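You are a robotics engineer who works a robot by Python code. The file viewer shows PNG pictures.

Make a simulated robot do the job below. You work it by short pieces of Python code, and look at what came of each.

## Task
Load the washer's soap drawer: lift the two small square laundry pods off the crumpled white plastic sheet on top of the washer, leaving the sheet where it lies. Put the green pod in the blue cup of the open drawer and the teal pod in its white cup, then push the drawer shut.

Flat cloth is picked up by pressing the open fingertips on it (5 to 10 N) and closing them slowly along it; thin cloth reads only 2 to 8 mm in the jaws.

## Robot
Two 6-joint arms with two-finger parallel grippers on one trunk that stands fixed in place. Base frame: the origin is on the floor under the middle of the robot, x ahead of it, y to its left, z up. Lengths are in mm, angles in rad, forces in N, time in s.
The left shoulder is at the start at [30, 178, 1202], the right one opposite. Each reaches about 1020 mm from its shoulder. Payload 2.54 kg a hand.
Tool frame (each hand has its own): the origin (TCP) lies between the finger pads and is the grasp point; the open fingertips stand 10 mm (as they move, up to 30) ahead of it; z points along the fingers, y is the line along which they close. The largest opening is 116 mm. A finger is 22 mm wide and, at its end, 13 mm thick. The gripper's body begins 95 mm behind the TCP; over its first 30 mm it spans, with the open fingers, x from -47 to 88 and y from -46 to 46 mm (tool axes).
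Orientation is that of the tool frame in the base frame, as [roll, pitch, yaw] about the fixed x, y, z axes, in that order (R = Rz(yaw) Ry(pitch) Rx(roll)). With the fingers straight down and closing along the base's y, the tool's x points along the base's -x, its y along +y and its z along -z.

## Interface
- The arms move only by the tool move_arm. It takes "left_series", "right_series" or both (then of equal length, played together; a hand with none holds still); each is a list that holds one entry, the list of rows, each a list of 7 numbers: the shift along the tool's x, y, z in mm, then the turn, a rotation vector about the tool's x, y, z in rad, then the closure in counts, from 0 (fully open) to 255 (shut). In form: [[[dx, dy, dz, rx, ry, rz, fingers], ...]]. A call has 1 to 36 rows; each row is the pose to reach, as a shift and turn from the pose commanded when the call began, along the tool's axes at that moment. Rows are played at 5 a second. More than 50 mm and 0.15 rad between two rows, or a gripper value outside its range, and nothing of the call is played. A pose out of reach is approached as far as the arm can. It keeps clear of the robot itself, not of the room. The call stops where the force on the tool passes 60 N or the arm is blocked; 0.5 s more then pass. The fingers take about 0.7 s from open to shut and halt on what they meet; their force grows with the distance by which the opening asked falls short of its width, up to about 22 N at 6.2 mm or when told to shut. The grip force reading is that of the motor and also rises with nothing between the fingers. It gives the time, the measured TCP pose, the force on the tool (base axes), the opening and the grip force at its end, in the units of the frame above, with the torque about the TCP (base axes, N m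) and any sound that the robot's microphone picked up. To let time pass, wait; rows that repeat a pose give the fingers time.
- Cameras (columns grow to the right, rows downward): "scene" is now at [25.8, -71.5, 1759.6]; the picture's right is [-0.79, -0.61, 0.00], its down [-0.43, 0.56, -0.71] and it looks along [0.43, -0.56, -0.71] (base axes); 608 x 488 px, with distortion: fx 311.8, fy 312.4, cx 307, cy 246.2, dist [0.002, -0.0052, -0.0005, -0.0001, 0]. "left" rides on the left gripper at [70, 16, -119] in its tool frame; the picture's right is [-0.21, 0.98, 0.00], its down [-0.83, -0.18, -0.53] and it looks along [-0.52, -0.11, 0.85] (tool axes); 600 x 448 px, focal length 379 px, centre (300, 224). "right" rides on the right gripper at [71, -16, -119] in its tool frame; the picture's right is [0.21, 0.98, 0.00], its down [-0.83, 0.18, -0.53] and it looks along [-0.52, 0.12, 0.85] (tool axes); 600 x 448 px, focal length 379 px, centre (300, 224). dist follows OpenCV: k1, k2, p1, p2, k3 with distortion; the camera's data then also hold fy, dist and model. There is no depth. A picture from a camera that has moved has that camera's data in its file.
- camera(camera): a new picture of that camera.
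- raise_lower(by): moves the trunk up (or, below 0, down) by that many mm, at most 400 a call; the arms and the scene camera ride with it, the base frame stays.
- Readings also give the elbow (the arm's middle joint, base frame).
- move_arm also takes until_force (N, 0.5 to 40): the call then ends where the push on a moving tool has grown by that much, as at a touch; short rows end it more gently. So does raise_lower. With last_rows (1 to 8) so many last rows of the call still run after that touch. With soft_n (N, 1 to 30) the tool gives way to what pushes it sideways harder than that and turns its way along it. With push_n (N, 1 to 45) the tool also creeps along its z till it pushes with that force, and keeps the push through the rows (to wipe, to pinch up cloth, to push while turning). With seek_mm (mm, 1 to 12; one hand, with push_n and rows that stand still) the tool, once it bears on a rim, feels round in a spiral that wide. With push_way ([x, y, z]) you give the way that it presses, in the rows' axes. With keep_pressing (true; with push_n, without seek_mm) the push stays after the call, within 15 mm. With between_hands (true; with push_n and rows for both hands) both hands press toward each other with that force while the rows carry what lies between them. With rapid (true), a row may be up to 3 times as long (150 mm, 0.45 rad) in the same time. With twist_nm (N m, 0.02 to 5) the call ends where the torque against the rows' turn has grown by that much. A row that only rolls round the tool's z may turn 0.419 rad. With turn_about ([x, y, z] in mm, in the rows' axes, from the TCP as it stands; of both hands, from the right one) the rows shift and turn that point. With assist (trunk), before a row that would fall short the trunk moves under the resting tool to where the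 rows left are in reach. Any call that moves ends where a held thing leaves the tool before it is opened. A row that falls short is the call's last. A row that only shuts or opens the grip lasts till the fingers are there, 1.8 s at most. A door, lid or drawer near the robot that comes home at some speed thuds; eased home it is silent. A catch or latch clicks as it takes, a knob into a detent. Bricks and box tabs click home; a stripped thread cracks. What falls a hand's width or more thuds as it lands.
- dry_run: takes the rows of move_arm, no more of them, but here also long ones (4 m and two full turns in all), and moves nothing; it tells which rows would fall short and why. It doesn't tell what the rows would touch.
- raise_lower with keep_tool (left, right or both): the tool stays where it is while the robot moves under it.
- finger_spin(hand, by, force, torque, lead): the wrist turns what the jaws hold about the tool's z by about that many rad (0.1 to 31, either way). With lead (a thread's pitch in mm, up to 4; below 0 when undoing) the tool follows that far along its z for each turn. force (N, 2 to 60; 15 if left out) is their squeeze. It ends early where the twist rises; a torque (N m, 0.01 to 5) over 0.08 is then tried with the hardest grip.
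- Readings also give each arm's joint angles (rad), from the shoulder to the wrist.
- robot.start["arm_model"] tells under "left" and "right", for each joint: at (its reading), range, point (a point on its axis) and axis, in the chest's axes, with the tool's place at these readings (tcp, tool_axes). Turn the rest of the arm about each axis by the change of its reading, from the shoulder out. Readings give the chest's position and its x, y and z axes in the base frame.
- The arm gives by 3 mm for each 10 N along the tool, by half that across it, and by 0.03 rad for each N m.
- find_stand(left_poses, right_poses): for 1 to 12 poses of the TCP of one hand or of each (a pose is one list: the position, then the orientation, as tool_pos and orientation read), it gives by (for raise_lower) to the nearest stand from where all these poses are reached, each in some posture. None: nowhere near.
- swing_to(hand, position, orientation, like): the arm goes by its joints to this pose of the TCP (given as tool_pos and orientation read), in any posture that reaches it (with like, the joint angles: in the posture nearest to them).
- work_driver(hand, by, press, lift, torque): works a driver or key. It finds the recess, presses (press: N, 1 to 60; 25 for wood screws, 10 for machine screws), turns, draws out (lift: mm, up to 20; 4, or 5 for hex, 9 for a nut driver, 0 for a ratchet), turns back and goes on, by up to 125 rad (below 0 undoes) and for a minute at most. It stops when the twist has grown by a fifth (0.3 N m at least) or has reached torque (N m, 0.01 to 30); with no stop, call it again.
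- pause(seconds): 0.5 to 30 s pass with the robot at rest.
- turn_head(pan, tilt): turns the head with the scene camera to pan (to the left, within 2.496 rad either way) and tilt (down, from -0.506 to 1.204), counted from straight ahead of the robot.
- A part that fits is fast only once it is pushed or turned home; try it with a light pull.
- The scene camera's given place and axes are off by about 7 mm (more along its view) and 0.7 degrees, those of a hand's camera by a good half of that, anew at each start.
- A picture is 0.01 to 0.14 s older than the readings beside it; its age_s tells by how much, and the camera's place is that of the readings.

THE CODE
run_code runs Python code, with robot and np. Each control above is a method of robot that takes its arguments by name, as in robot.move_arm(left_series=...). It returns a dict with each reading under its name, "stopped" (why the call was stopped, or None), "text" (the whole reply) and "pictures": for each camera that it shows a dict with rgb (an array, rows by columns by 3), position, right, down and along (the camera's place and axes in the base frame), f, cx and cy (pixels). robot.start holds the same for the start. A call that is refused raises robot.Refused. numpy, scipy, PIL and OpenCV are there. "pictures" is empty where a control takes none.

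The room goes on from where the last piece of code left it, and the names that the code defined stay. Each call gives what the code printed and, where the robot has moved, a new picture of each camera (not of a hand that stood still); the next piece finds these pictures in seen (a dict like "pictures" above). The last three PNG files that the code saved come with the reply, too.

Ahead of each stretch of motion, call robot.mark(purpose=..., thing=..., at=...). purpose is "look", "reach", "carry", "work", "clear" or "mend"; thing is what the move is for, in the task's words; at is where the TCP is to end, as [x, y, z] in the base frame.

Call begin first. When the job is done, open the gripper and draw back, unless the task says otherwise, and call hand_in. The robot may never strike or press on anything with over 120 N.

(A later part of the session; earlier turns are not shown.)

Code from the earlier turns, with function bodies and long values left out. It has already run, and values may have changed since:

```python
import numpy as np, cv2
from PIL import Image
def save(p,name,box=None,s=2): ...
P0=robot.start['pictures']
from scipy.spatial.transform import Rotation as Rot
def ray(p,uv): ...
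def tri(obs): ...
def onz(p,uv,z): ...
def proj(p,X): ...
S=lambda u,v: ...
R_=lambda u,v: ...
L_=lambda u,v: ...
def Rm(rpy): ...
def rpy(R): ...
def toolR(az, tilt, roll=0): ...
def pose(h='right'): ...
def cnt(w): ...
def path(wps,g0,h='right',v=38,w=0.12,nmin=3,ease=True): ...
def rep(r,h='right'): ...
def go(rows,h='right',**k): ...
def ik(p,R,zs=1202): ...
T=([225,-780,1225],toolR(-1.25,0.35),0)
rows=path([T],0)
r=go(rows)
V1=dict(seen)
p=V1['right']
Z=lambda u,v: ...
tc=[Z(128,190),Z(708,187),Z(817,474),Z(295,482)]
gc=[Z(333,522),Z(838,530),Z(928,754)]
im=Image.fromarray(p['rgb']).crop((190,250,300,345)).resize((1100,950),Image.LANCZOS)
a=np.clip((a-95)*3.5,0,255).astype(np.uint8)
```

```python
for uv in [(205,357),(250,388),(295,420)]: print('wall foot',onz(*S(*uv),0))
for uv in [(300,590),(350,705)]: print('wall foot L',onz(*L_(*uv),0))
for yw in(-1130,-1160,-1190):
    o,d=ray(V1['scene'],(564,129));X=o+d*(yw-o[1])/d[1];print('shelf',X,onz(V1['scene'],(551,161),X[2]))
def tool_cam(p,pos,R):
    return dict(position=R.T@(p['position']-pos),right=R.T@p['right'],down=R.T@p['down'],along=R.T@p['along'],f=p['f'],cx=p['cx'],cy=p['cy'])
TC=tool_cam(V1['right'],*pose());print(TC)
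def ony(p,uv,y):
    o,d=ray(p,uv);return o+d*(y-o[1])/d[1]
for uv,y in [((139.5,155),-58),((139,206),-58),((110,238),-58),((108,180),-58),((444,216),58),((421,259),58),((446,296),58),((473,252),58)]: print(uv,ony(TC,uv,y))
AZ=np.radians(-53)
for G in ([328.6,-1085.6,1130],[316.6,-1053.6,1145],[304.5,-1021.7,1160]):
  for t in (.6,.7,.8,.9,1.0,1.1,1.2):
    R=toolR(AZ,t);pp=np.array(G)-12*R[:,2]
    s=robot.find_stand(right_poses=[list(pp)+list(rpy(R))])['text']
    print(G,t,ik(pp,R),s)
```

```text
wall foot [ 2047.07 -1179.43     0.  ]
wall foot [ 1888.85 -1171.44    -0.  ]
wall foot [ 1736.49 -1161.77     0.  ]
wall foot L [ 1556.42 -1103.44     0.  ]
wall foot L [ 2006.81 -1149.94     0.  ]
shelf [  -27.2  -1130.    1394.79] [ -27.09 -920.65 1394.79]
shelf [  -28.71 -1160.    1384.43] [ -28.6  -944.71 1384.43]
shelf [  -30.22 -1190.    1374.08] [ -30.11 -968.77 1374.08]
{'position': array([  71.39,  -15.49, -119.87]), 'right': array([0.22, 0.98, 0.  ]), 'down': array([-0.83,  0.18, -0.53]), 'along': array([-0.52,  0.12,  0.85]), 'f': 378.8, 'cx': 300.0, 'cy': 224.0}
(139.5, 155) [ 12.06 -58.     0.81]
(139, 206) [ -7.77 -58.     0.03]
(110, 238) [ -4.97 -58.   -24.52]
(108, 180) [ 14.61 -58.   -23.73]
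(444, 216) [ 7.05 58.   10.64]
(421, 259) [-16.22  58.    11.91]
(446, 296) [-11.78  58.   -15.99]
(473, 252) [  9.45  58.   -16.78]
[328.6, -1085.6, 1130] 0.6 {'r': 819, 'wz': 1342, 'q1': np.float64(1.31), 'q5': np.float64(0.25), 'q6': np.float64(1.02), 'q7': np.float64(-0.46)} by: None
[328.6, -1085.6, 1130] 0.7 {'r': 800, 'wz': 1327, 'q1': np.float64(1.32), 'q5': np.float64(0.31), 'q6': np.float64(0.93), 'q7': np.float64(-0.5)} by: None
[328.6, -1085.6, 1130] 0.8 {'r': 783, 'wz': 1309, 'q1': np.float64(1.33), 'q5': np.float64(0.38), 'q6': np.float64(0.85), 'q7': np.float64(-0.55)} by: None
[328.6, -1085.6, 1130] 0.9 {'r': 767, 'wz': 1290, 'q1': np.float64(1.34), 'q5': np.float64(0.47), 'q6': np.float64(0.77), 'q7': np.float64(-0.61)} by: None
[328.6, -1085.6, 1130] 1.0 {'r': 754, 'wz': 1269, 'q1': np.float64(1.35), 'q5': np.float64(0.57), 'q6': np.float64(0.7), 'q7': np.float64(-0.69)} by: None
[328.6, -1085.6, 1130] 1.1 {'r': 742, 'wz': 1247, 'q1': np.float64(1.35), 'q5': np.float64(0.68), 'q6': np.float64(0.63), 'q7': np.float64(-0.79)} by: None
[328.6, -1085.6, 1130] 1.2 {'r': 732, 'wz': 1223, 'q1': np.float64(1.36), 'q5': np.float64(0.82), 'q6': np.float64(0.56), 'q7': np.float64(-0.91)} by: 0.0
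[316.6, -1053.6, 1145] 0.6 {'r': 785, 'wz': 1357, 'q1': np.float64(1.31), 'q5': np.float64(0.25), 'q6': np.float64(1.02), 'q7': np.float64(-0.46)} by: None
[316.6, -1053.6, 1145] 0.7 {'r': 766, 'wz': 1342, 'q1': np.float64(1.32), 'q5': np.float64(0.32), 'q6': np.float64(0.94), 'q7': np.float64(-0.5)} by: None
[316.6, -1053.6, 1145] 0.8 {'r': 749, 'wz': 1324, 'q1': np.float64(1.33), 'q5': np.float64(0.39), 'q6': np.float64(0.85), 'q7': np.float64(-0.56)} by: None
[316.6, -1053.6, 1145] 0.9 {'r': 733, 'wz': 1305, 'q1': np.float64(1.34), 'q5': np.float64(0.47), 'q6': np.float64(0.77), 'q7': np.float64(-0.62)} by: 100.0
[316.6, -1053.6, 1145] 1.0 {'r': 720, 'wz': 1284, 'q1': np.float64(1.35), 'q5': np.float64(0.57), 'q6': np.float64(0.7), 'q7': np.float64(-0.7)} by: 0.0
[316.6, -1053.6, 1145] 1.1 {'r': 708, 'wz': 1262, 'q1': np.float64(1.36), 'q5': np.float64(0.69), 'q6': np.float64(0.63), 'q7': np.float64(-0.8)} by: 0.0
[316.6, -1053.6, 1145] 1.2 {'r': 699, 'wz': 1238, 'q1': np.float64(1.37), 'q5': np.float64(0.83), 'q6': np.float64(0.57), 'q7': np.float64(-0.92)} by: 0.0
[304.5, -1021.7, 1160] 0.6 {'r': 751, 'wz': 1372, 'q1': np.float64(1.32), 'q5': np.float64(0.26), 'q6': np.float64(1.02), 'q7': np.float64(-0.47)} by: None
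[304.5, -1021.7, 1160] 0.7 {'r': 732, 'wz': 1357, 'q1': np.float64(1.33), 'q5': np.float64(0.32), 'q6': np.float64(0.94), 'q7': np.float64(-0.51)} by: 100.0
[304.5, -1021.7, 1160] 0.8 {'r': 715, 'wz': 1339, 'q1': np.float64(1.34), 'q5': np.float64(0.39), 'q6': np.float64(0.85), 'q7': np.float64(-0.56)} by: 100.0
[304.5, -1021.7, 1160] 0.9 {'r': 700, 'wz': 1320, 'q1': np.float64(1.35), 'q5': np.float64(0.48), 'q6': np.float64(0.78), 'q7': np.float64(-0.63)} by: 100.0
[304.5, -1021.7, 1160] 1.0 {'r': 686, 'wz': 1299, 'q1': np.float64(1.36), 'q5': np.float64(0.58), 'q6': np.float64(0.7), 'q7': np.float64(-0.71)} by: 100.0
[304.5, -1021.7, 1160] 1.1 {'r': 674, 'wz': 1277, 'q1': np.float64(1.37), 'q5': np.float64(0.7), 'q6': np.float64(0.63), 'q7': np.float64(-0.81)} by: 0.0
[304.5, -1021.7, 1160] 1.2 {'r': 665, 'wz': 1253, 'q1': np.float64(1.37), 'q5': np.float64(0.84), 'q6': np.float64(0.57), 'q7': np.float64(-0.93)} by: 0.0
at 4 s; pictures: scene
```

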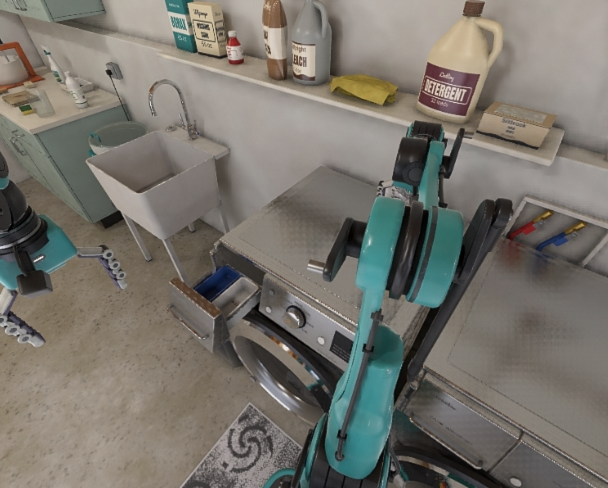

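```python
save(P0['scene'],'a.png',(370,0,560,200),5)
save(V1['scene'],'b.png',(370,100,490,220),8)
W0=np.array([147.5,-532.3,1386.7+245]);pp,RR=pose();W1=pp-245*RR[:,2];print(W0,W1,proj(P0['scene'],W0),proj(V1['scene'],W1))
sc1=dict(V1['scene']);sc1['position']=sc1['position']-(W1-W0)
for n,a,b in [('crank',(523,24),(461,129)),('pin',(543,35),(472,136)),('motor top',(450,42),(428,122))]:
    X,e=tri([(P0['scene'],a),(sc1,b)]);print(n,X-W0,e)
T=([228,-930,1215],toolR(AZ,0.6),0)
rows=path([T],0);print(len(rows),ik(T[0],T[1]))
print(robot.dry_run(right_series=[rows])['text'])
```

```text
[ 147.5 -532.3 1631.7] [ 198.09 -697.91 1457.21] [449.29  75.68] [425.63 143.57]
crank [-67.5  59.1  70. ] [0.49 0.49]
pin [-87.63  59.01  63.64] [0.08 0.08]
motor top [ 17.69 -30.49  29.64] [1.68 1.68]
6 {'r': 651, 'wz': 1417, 'q1': np.float64(1.39), 'q5': np.float64(0.3), 'q6': np.float64(1.04), 'q7': np.float64(-0.55)}
every row is in reach
at 4 s; pictures: scene, a.png, b.png
```

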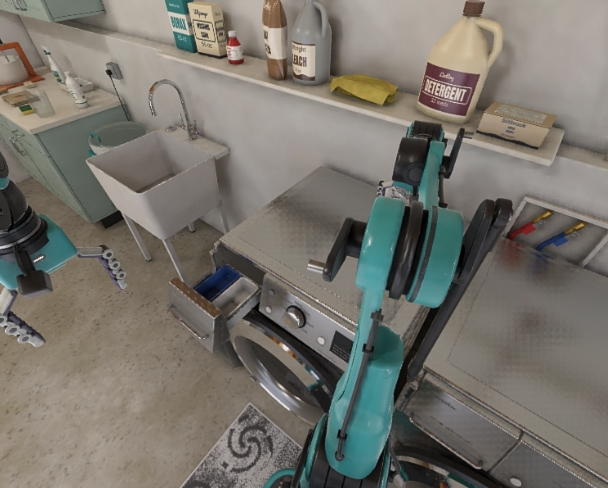

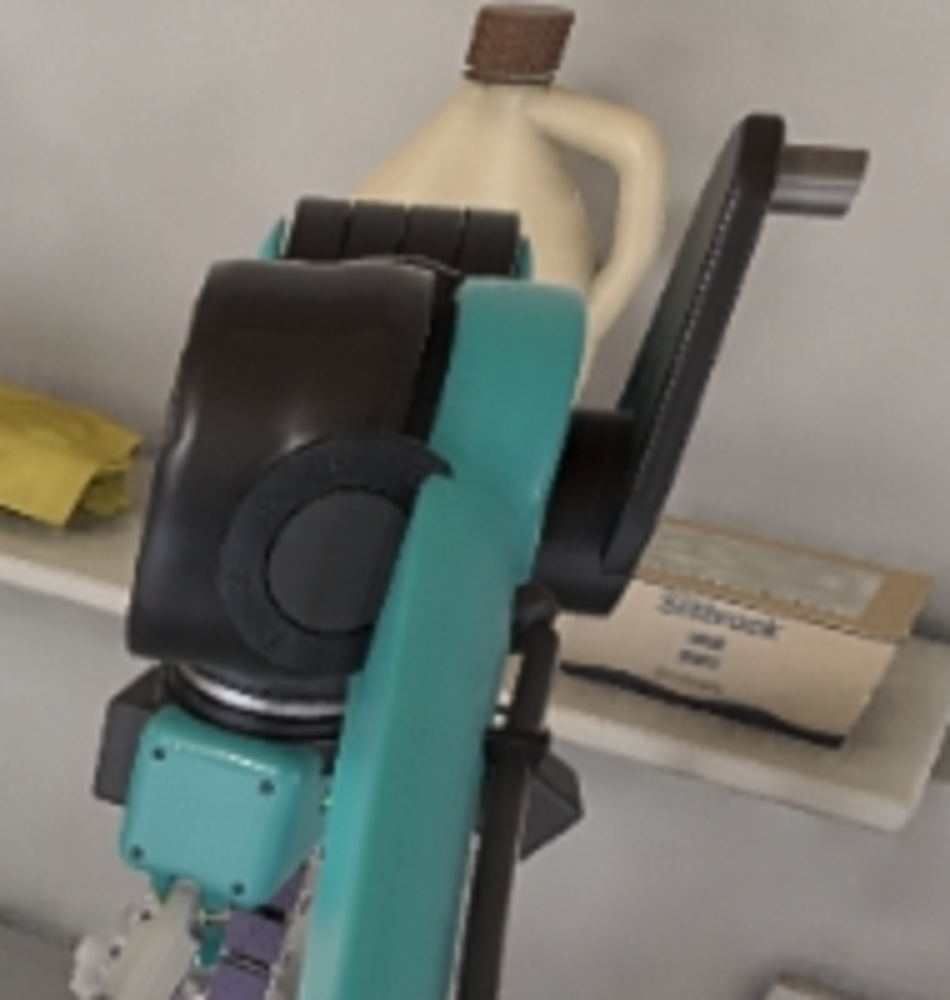

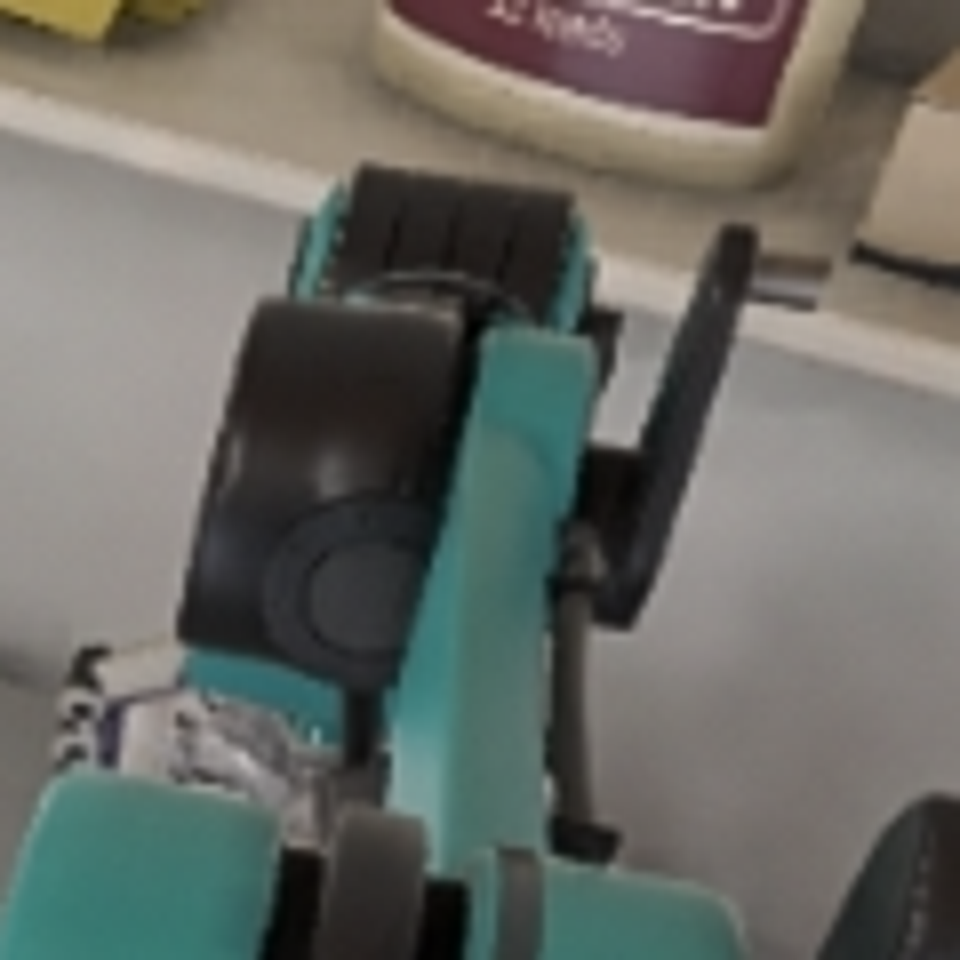

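```python
T=([228,-930,1215],toolR(AZ,0.6),cnt(84))
rows=path([T],0,v=30)
robot.mark(purpose='reach',thing='green pod',at=T[0])
r=go(rows);G_now=cnt(84)
```

```text
stopped None t 6.6
  tool_pos [229.2, -929.7, 1215.4]
  orientation [3.139, 0.595, 2.218]
  ft_force [-0.4, -0.2, 0.8]
  torque [-0.02, 0.02, 0.0]
  width 84.1
  finger_force 0.0
  joint angles [1.395, 0.693, 0.0, 1.731, 0.304, 1.045, -0.555]
  >> chest position: [2.0, -3.2, 1200.7]
at 7 s; pictures: scene, right
```

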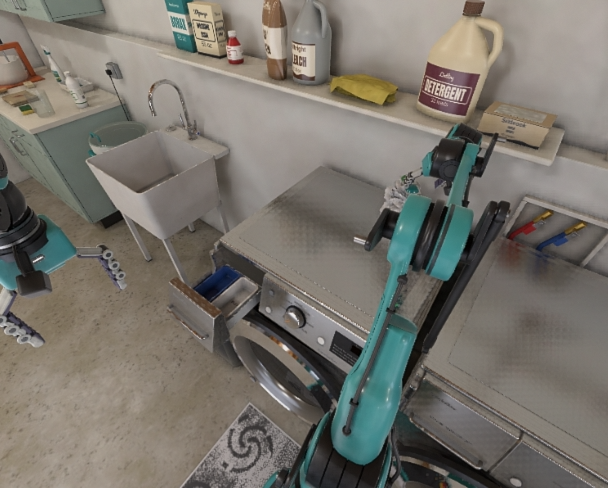

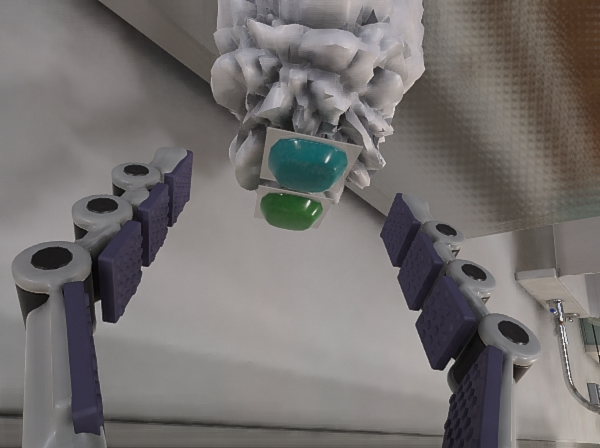

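```python
V2=dict(seen);POSE2=pose()
p=V2['right']
im=Image.fromarray(p['rgb']).crop((240,115,375,240)).resize((1080,1000),Image.BICUBIC);im.save('a.png')
a=np.asarray(im).astype(float);a=np.clip((a-85)*3,0,255).astype(np.uint8);Image.fromarray(a).save('b.png')
im=Image.fromarray(p['rgb']).crop((200,0,440,240)).resize((1200,1200),Image.BICUBIC);im.save('c.png')
```

```text
at 7 s; pictures: a.png, b.png, c.png
```

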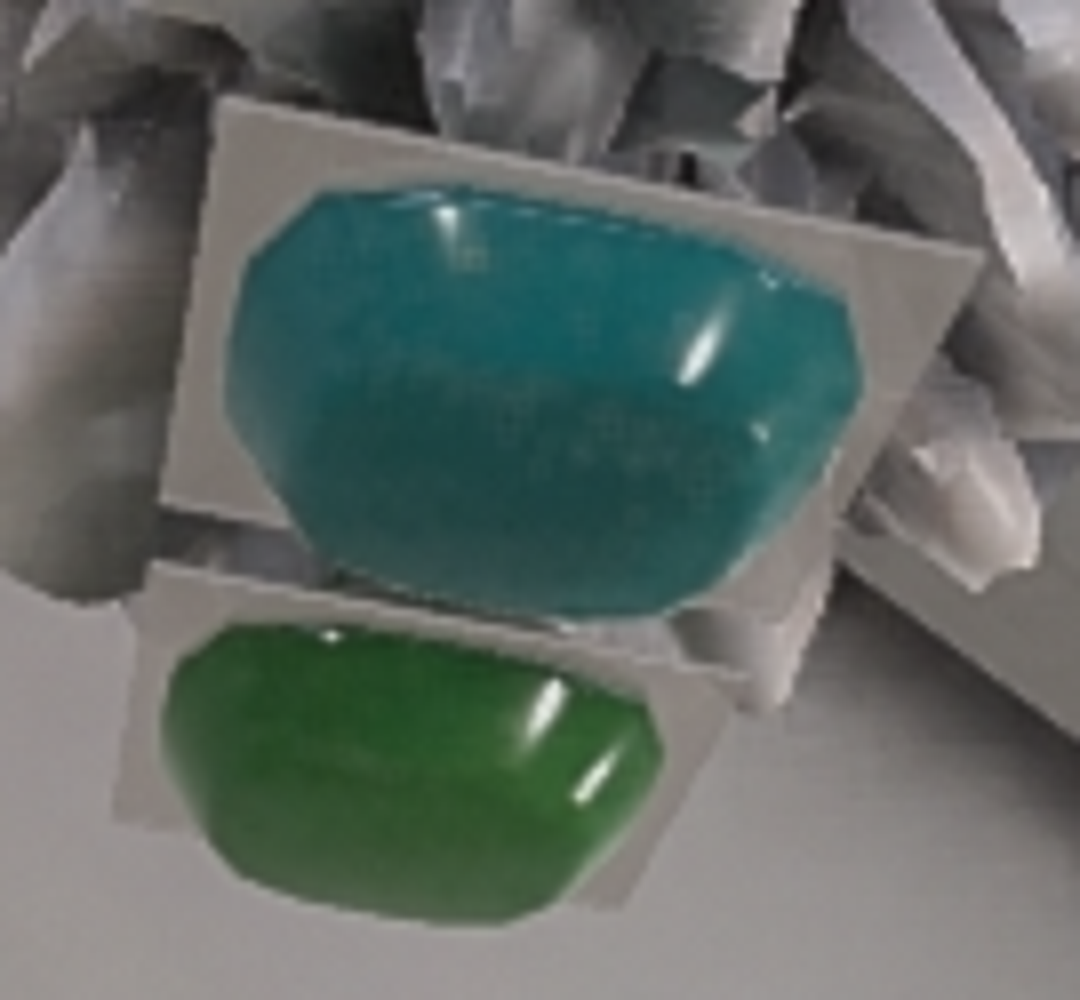

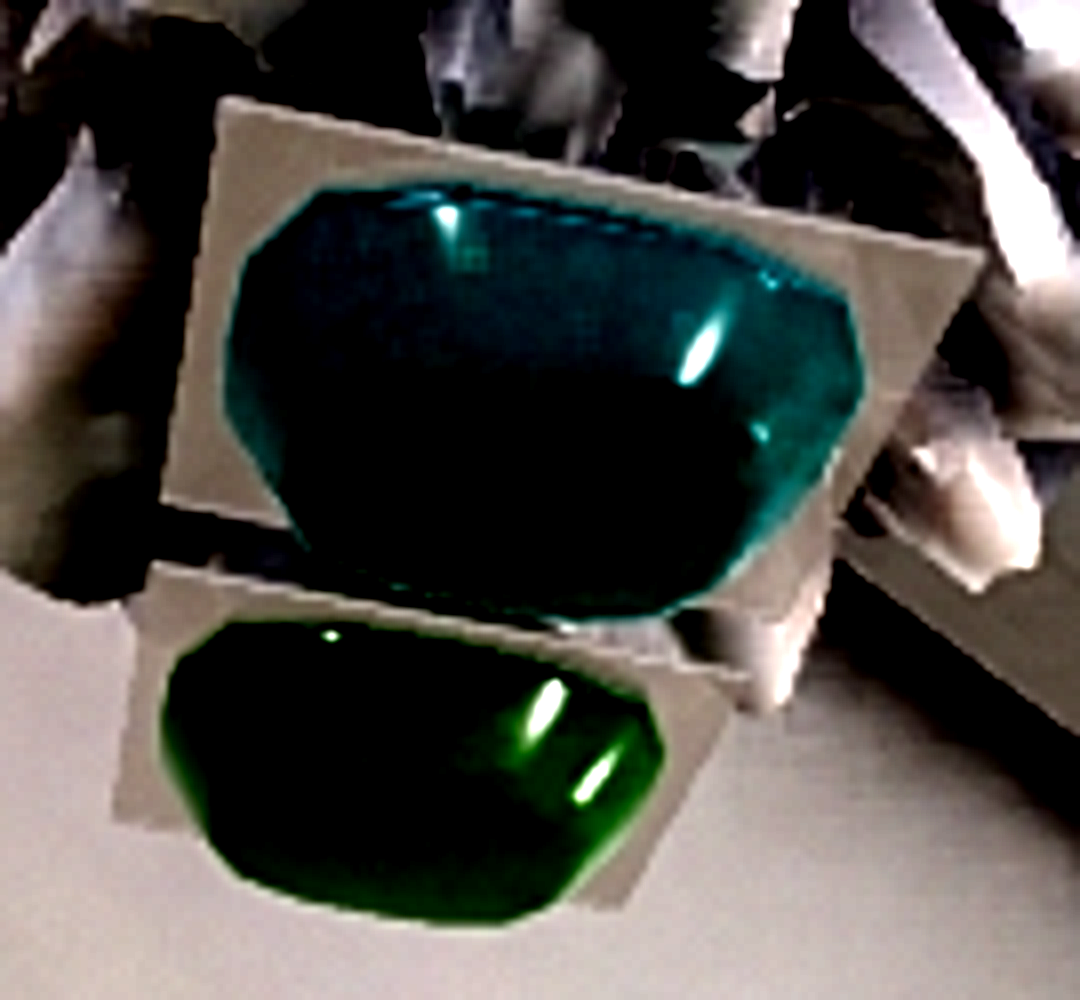

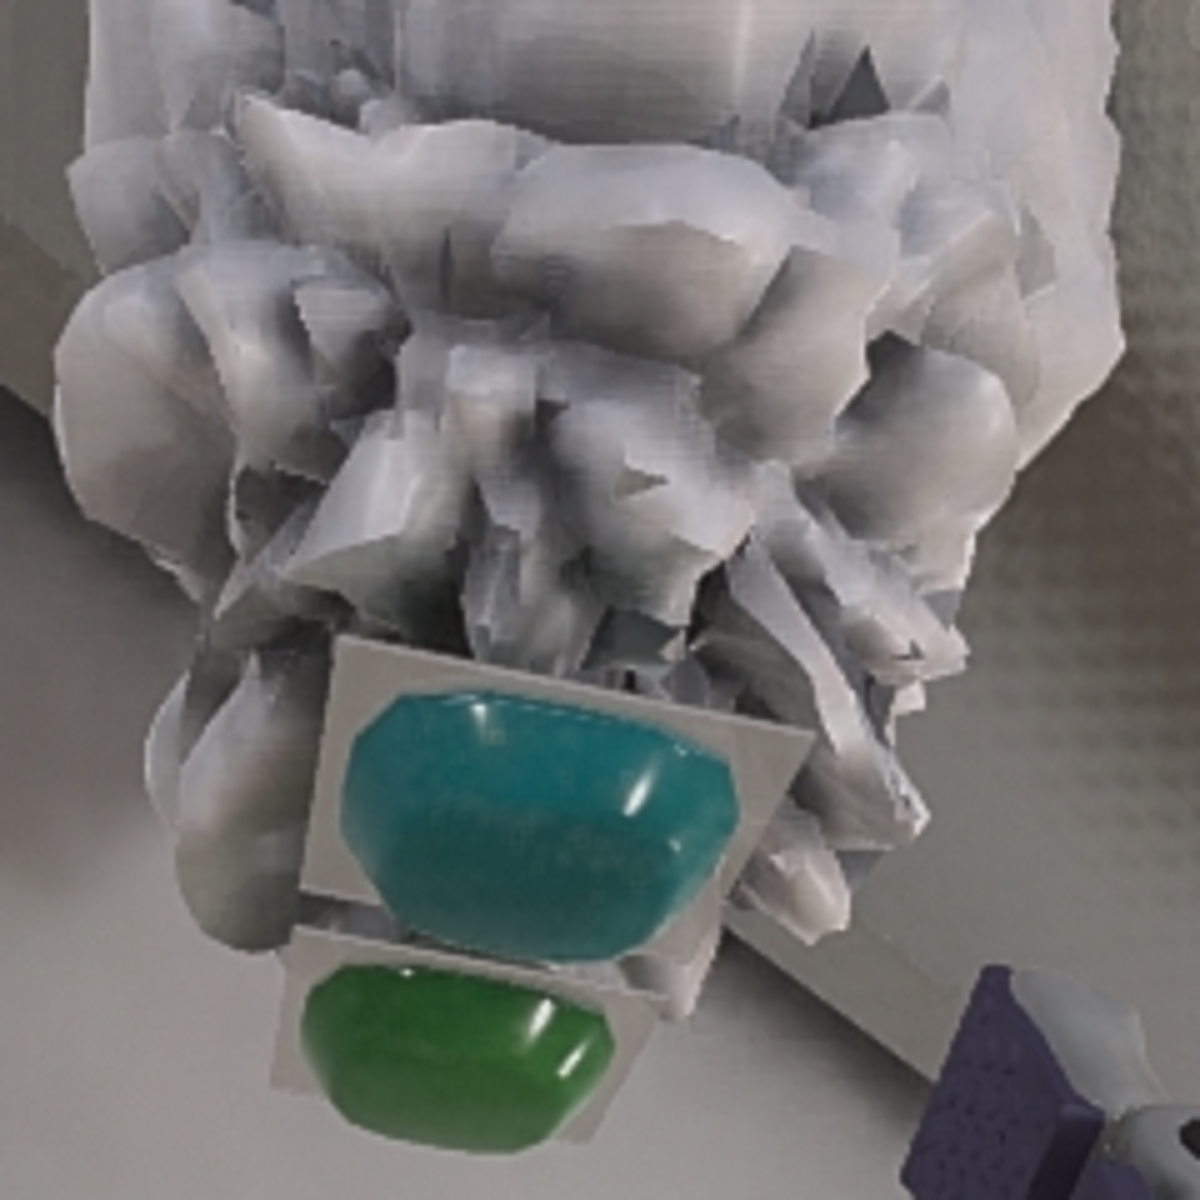

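```python
def corr(p,R,off=(3.2,1.6,0)):
    q=dict(p);q['position']=p['position']+R@np.array(off);return q
R1=Rm([-3.141,0.354,1.89]);R2=POSE2[1]
A=corr(V1['right'],R1);B=corr(V2['right'],R2)
Z2=lambda u,v:(240+u/8-.5,115+v/8-.5)
tc2=[Z2(220,96),Z2(987,250),Z2(775,620),Z2(159,502)]
gc2=[Z2(149,561),Z2(750,675),Z2(622,913),Z2(110,820)]
for n,c1,c2 in(('teal',tc,tc2),('green',gc,gc2)):
    Xs=[]
    for a,b in zip(c1,c2):
        X,e=tri([(A,a),(B,b)]);print(n,X,e);Xs.append(X)
    z=np.mean([x[2] for x in Xs])
    X=np.array([onz(B,uv,z) for uv in c2]);d=np.diff(np.vstack([X,X[:1]]),axis=0)
    print(n,'centre',X.mean(0),np.linalg.norm(d,axis=1),np.degrees(np.arctan2(d[:,1],d[:,0])))
H1=lambda u,v:(160+u/5-.5,120+v/5-.5);H2=lambda u,v:(200+u/5-.5,v/5-.5)
for n,a,b in [('tip left',(215,707),(287,577)),('ridge left',(145,452),(240,95)),('mid',(470,690),(690,615)),('right',(725,835),(925,820)),('r2',(755,630),(965,655)),('notch',(575,480),(890,335)),('lobe',(432,470),(792,247)),('far r',(655,915),(812,942)),('tri',(668,650),(912,652))]:
    print(n,*tri([(A,H1(*a)),(B,H2(*b))]))
TC2=tool_cam(B,*POSE2)
for uv,y in [((193,151),-42),((190,197),-42),((174,224),-42),((173,173),-42),((399,193),42),((380,234),42),((396,266),42),((419,222),42)]: print(uv,ony(TC2,uv,y))
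```

```text
teal [ 231.36 -959.52 1156.15] [0.01 0.01]
teal [ 271.23 -930.76 1154.91] [0.23 0.23]
teal [ 301.34 -970.78 1155.22] [0.09 0.09]
teal [ 260.5  -997.36 1157.94] [0.52 0.52]
teal centre [ 265.73 -964.54 1156.05] [48.6  50.33 48.34 49.88] [  38.12  -52.82 -142.4   127.47]
green [  267.54 -1006.83  1156.32] [0.32 0.32]
green [ 307.08 -977.71 1155.94] [0.48 0.48]
green [  337.58 -1017.02  1156.61] [0.49 0.49]
green centre [  302.04 -1011.58  1156.29] [48.77 50.9  49.38 50.71] [  37.57  -51.88 -142.65  127.44]
tip left [ 232.15 -971.37 1142.46] [0.11 0.11]
ridge left [ 206.12 -958.36 1105.94] [0.51 0.51]
mid [ 268.86 -946.9  1135.69] [1.38 1.38]
right [ 320.16 -947.9  1140.11] [7.23 7.23]
r2 [ 325.34 -946.32 1101.91] [0.31 0.31]
notch [ 274.93 -926.69 1099.93] [0.35 0.35]
lobe [ 246.72 -919.46 1116.63] [0.19 0.19]
far r [ 315.21 -961.18 1154.38] [5.45 5.45]
tri [ 304.35 -941.23 1117.77] [0.17 0.17]
(193, 151) [ 11.06 -42.    20.39]
(190, 197) [ -9.89 -42.    20.99]
(174, 224) [ -8.01 -42.    -2.98]
(173, 173) [ 14.6  -42.    -7.36]
(399, 193) [11.1 42.  19.8]
(380, 234) [-11.49  42.    22.48]
(396, 266) [-7.71 42.   -4.94]
(419, 222) [13.95 42.   -7.12]
at 7 s; pictures: none, as the robot has not moved
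```

```python
AZ=np.radians(-52.4);U=np.array([np.cos(AZ),np.sin(AZ),0]);Vv=np.array([-np.sin(AZ),np.cos(AZ),0])
GREEN=np.array([302.1,-1011.8,1156.2]);TEAL=np.array([265.8,-964.6,1156.1])
for z in (1164,1168,1172,1176):
    a=onz(B,Z2(520,385),z)-TEAL;b=onz(B,Z2(480,607),z)-TEAL;c=onz(B,Z2(380,915),z)-GREEN;d=onz(B,Z2(400,778),z)-GREEN
    print(z,a@U,b@U,d@U,c@U)
for uv in[(228,360),(862,385),(560,205)]: a=onz(B,Z2(*uv),1157)-TEAL;print(a@U,a@Vv)
for t in (.6,.65,.7,.75,.8,.85,.9):
    R=toolR(AZ,t);g=GREEN+[0,0,6]-15.5*R[:,2]
    rows=path([(g-25*U+[0,0,35],R,G_now),(g,R,G_now)],G_now,v=25)
    print(t,g,ik(g,R),robot.dry_run(right_series=[rows])['text'])
```

```text
1164 -12.329622752061717 17.431097666478465 -11.16622660712481 18.034385946553886
1168 -18.4031144277532 10.260535738921048 -19.477589245678384 8.646600327696898
1172 -24.476606103444677 3.0899738113637207 -27.788951884231906 -0.7411852911600904
1176 -30.550097779136145 -4.0805881161936055 -36.10031452278548 -10.128970910017024
2.3091899554088493 -20.992070042161814
-9.712518764349698 20.938189809811888
-22.36446878139141 -2.318402381058022
0.6 [  296.76 -1004.87  1174.99] {'r': 740, 'wz': 1377, 'q1': np.float64(1.32), 'q5': np.float64(0.26), 'q6': np.float64(1.03), 'q7': np.float64(-0.48)} every row is in reach
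0.65 [  296.38 -1004.37  1174.54] {'r': 730, 'wz': 1370, 'q1': np.float64(1.33), 'q5': np.float64(0.3), 'q6': np.float64(0.98), 'q7': np.float64(-0.5)} every row is in reach
0.7 [  296.01 -1003.89  1174.06] {'r': 721, 'wz': 1361, 'q1': np.float64(1.33), 'q5': np.float64(0.33), 'q6': np.float64(0.94), 'q7': np.float64(-0.53)} every row is in reach
0.75 [  295.65 -1003.43  1173.54] {'r': 712, 'wz': 1353, 'q1': np.float64(1.34), 'q5': np.float64(0.37), 'q6': np.float64(0.9), 'q7': np.float64(-0.55)} every row is in reach
0.8 [  295.32 -1002.99  1173.  ] {'r': 703, 'wz': 1344, 'q1': np.float64(1.34), 'q5': np.float64(0.41), 'q6': np.float64(0.86), 'q7': np.float64(-0.58)} every row is in reach
0.85 [  294.99 -1002.57  1172.43] {'r': 695, 'wz': 1334, 'q1': np.float64(1.35), 'q5': np.float64(0.45), 'q6': np.float64(0.82), 'q7': np.float64(-0.61)} every row is in reach
0.9 [  294.69 -1002.18  1171.83] {'r': 688, 'wz': 1324, 'q1': np.float64(1.36), 'q5': np.float64(0.49), 'q6': np.float64(0.78), 'q7': np.float64(-0.65)} every row is in reach
at 7 s; pictures: scene
```

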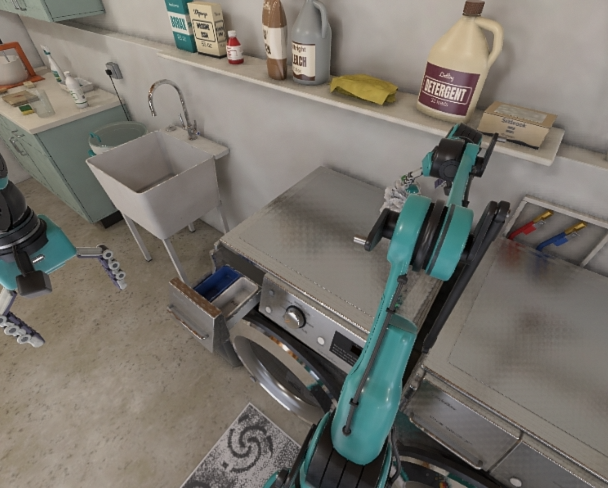

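```python
o,d=ray(B,(300,424));print('shelf/wall line',[o+d*(y-o[1])/d[1] for y in(-1130,-1160,-1190)])
RG=toolR(AZ,0.8);g=GREEN+[0,0,6.5]-15.5*RG[:,2]
rows=path([(g-18*U+[0,0,24],RG,cnt(76)),(g,RG,cnt(74))],G_now,v=22,w=0.06)
print(len(rows))
robot.mark(purpose='reach',thing='green pod',at=list(g))
r=go(rows);G_now=cnt(74);print(g)
```

```text
shelf/wall line [array([  466.34, -1130.  ,  1300.21]), array([  499.5 , -1160.  ,  1303.04]), array([  532.67, -1190.  ,  1305.87])]
8
stopped None t 8.8
  tool_pos [295.4, -1003.3, 1173.0]
  orientation [3.137, 0.8, 2.225]
  ft_force [0.3, -1.1, 0.7]
  torque [-0.01, 0.02, 0.0]
  width 74.8
  finger_force 0.1
  joint angles [1.347, 0.92, 0.0, 1.784, 0.41, 0.86, -0.585]
  >> chest position: [2.1, -3.5, 1200.7]
[  295.32 -1002.99  1173.5 ]
at 9 s; pictures: scene, right
```

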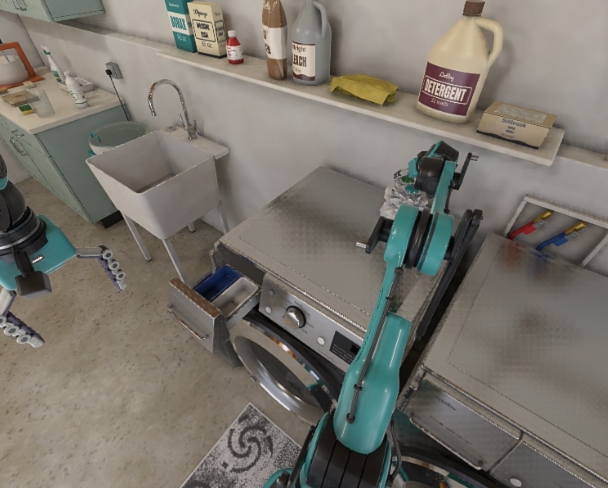

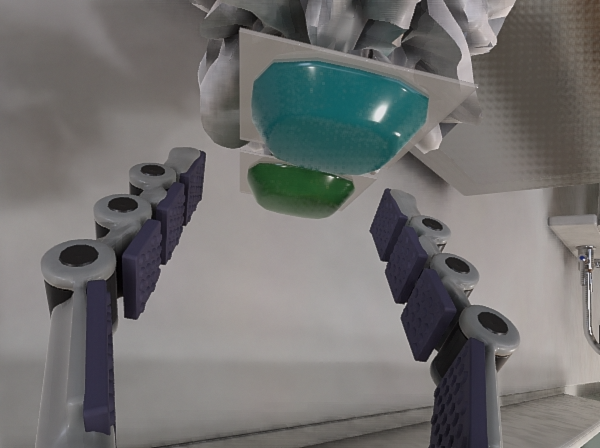

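```python
V3=dict(seen);POSE3=pose();C=corr(V3['right'],POSE3[1])
def draw(p,polys,name,box=None,s=3):
    im=np.ascontiguousarray(cv2.resize(np.asarray(p['rgb']),None,fx=s,fy=s,interpolation=cv2.INTER_CUBIC))
    for P,col in polys:
        q=np.array([(proj(p,X)+.5)*s for X in P]).round().astype(np.int32);cv2.polylines(im,[q],True,col,1,cv2.LINE_AA)
    im=Image.fromarray(im)
    if box: im=im.crop([b*s for b in box])
    im.save(name)
sq=lambda c,h=25:[c+a*h*U+b*h*Vv for a,b in((-1,-1),(-1,1),(1,1),(1,-1))]
pp,RR=POSE3
pad=lambda y,z:[pp+RR@np.array([a,y,b]) for a,b in((11,z),(-11,z),(-11,z-25),(11,z-25))]
draw(C,[(sq(GREEN),(255,0,0)),(sq(TEAL),(255,0,0)),(pad(37.4,23),(255,255,0)),(pad(-37.4,23),(255,255,0)),(pad(25,27),(0,255,255)),(pad(-25,27),(0,255,255))],'a.png',(170,10,490,280),4)
```

```text
at 9 s; pictures: a.png
```

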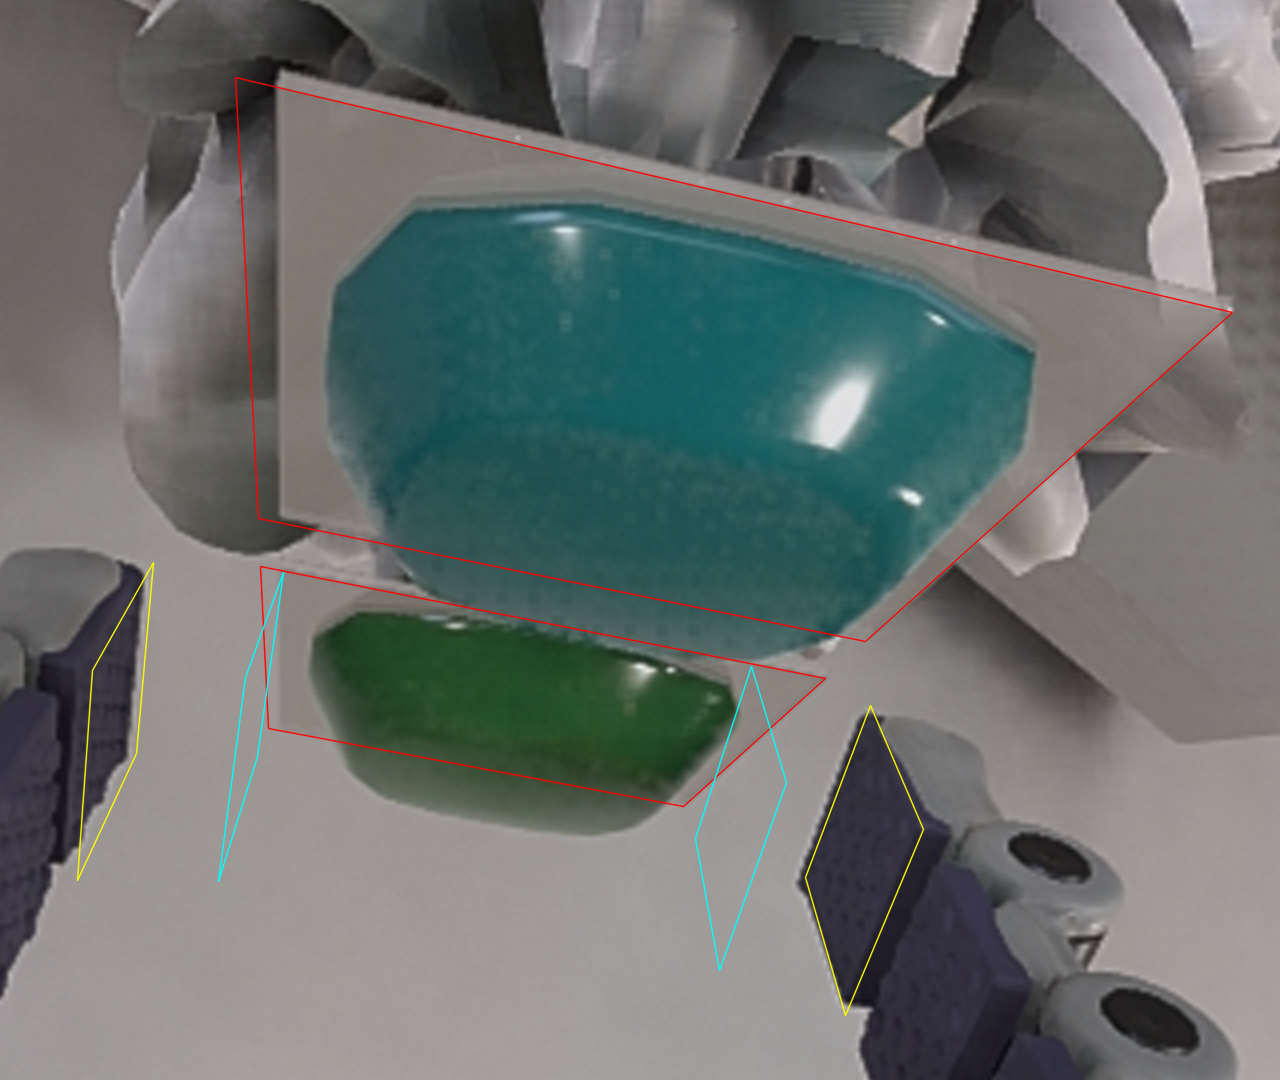

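```python
robot.mark(purpose='reach',thing='green pod',at=list(g))
rows=[[0,0,0,0,0,0,cnt(w)] for w in (60,50,43,38,38)]
r=go(rows);G_now=cnt(38)
```

```text
stopped None t 10.6
  tool_pos [294.4, -1002.5, 1175.5]
  orientation [-3.141, 0.802, 2.226]
  ft_force [-1.4, 0.2, 4.1]
  torque [0.0, -0.03, -0.02]
  width 44.0
  finger_force 20.4
  joint angles [1.347, 0.915, 0.0, 1.787, 0.41, 0.857, -0.586]
  >> chest position: [1.7, -2.9, 1200.7]
at 11 s; pictures: scene, right
```

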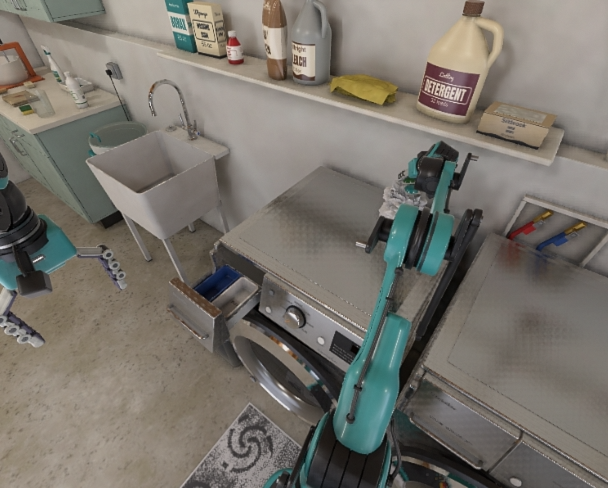

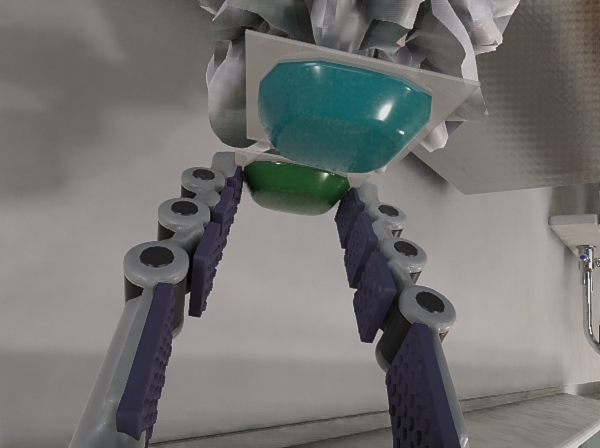

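```python
V4=dict(seen);POSE4=pose()
save(P0['right'],'a.png',(255,240,405,385),7)
save(P0['left'],'b.png',(40,90,260,285),5)
save(V4['scene'],'c.png',(160,245,280,360),9)
```

```text
at 11 s; pictures: a.png, b.png, c.png
```

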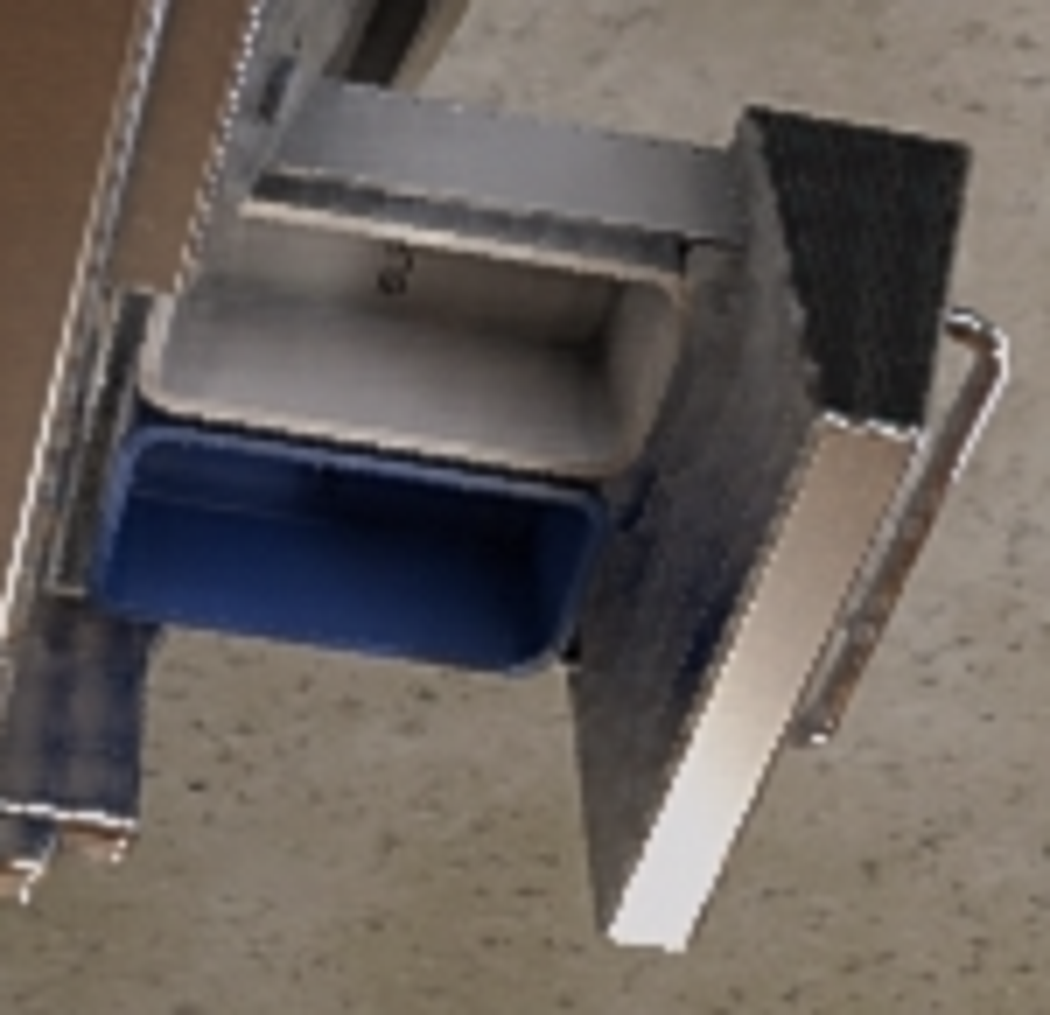

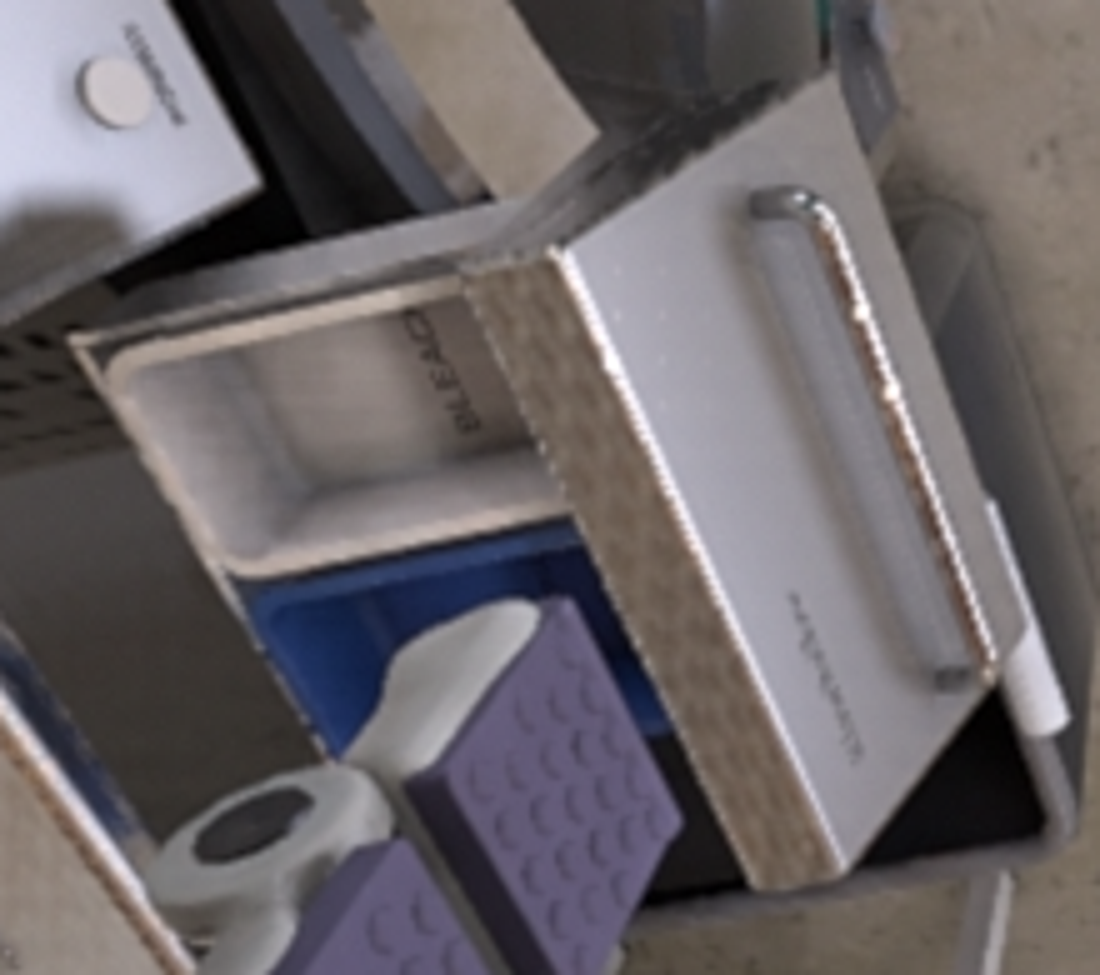

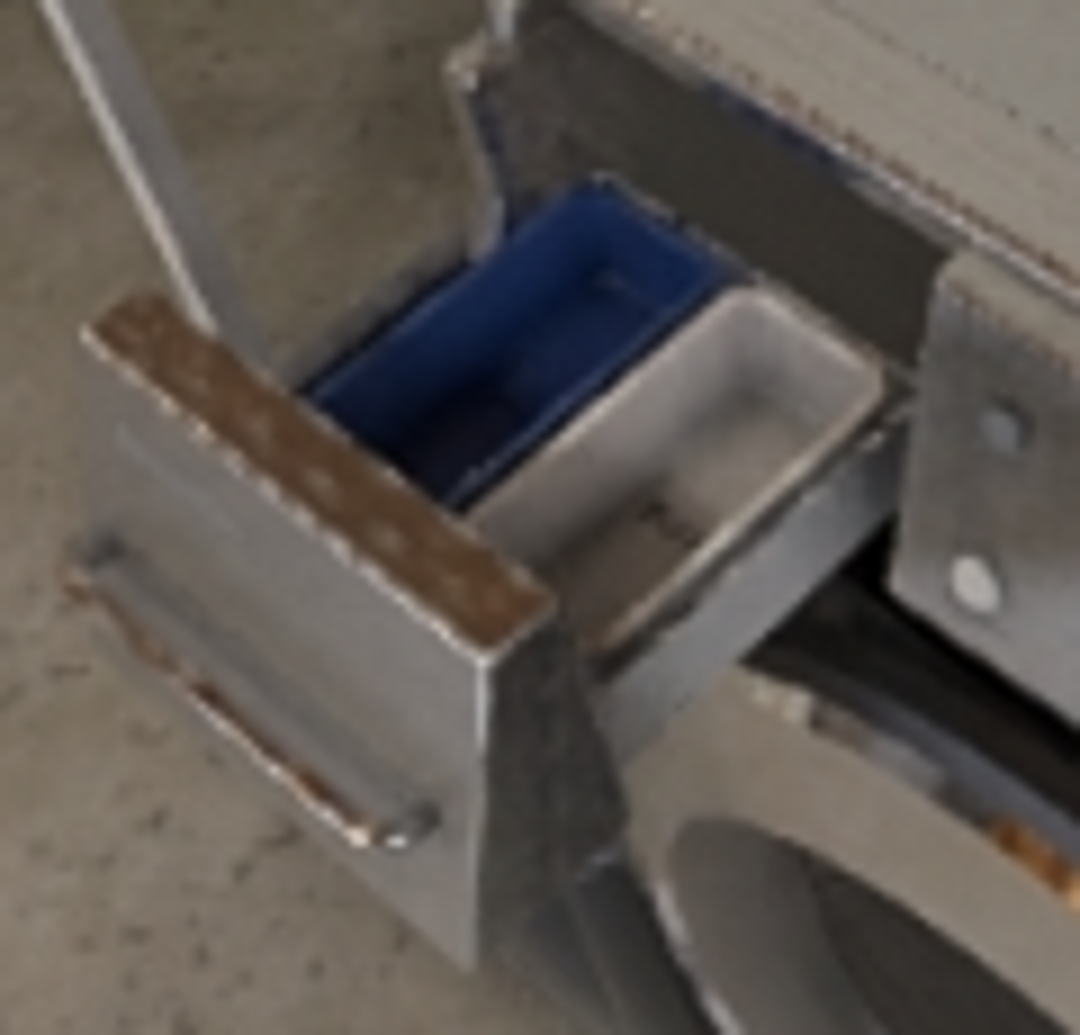

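```python
from scipy.optimize import least_squares
Rr=lambda u,v:(255+u/7-.5,240+v/7-.5);Ll=lambda u,v:(40+u/5-.5,90+v/5-.5);Ss=lambda u,v:(160+u/9-.5,245+v/9-.5)
cams={'r':corr(P0['right'],Rm(robot.start['right_orientation'])),'l':P0['left'],'s':V4['scene']}
pts=dict(
 f_px=dict(r=Rr(685,951),l=Ll(848,872),s=Ss(82,333)),
 b_px=dict(r=Rr(608,941),l=Ll(757,892),s=Ss(145,291)),
 f_mx=dict(r=Rr(920,430),l=Ll(562,250),s=Ss(487,660)),
 b_mx=dict(r=Rr(823,416),l=Ll(460,272),s=Ss(555,600)),
 f_mx_bot=dict(r=Rr(971,148),l=Ll(832,72),s=Ss(474,972)),
 h_mx=dict(r=Rr(997,335),l=Ll(812,203),s=Ss(380,838)),
 h_px=dict(r=Rr(820,738),l=Ll(990,675),s=Ss(72,580)),
 w_back_px=dict(r=Rr(135,408),l=Ll(232,586),s=Ss(748,278)),
 tray_back_mx=dict(l=Ll(72,340),s=Ss(910,385)),
 letterB=dict(r=Rr(392,283),l=Ll(462,420),s=Ss(655,512)),
 blue_back_px=dict(r=Rr(90,608),s=Ss(598,175)),
 panel_top_px=dict(r=Rr(172,296),s=Ss(940,275)),
 panel_bot_px=dict(l=Ll(263,186),s=Ss(888,582)),
 btn=dict(l=Ll(120,93),s=Ss(975,585)))
def adj(c,x):
    Q=Rot.from_rotvec(x[3:]).as_matrix();q=dict(c);q['position']=c['position']+x[:3]
    for k in('right','down','along'): q[k]=Q@c[k]
    return q
names=list(pts);X0=np.array([tri([(cams[c],uv) for c,uv in pts[n].items()])[0] for n in names])
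sig={'r':(2,.004),'l':(3,.005),'s':(5,.009)}
def res(x):
    cs={c:adj(cams[c],x[6*i:6*i+6]) for i,c in enumerate('rls')};X=x[18:].reshape(-1,3);out=[]
    for i,c in enumerate('rls'): out+=list(x[6*i:6*i+3]/sig[c][0])+list(x[6*i+3:6*i+6]/sig[c][1])
    for n,P in zip(names,X):
        for c,uv in pts[n].items(): out+=list((proj(cs[c],P)-uv)/.7)
    D=dict(zip(names,X))
    out+=[D['f_px'][2]-D['f_mx'][2],D['b_px'][2]-D['b_mx'][2],D['h_px'][2]-D['h_mx'][2],(D['blue_back_px'][2]-D['w_back_px'][2])/2]
    return np.array(out)
s=least_squares(res,np.r_[np.zeros(18),X0.ravel()],x_scale=np.r_[np.tile([1,1,1,.002,.002,.002],3),np.ones(X0.size)],loss='soft_l1')
print(s.x[:18].reshape(3,6)*[1,1,1,57,57,57],np.abs(s.fun).max())
D=dict(zip(names,s.x[18:].reshape(-1,3)))
for n in names: print(n,D[n])
CS={c:adj(cams[c],s.x[6*i:6*i+6]) for i,c in enumerate('rls')}
zr=D['w_back_px'][2]
for n,uv in dict(blue_back_mx=(125,418),blue_front_mx=(615,487),blue_front_px=(545,680),blue_back_px=(88,612),white_front_mx=(695,280),white_front_px=(622,482),white_mx=(300,207)).items(): print(n,onz(CS['r'],Rr(*uv),zr))
```

```text
[[  0.27   0.47  -0.17   0.03   0.33   0.04]
 [  1.11  -2.93   0.    -0.15  -0.12  -0.1 ]
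 [-10.91   3.74   1.05   0.46   0.01   0.5 ]] 2.1828185978504147
f_px [ 742.09 -281.61  983.84]
b_px [ 738.88 -309.29  988.28]
f_mx [ 523.23 -283.07  983.97]
b_mx [ 521.78 -310.69  987.92]
f_mx_bot [ 522.78 -237.31  846.87]
h_mx [ 544.56 -236.76  912.78]
h_px [ 718.43 -234.79  912.92]
w_back_px [ 629.59 -479.86  908.99]
tray_back_mx [ 534.46 -475.8   919.47]
letterB [ 607.19 -403.77  857.77]
blue_back_px [ 715.21 -478.98  909.46]
panel_top_px [ 519.   -485.84  984.9 ]
panel_bot_px [ 515.58 -433.63  853.88]
btn [ 472.6  -440.64  887.65]
blue_back_mx [ 633.64 -482.07  908.99]
blue_front_mx [ 629.57 -329.36  908.99]
blue_front_px [ 717.38 -328.18  908.99]
blue_back_px [ 718.13 -478.87  908.99]
white_front_mx [ 544.8  -329.08  908.99]
white_front_px [ 627.08 -327.82  908.99]
white_mx [ 542.93 -447.49  908.99]
at 11 s; pictures: none, as the robot has not moved
```

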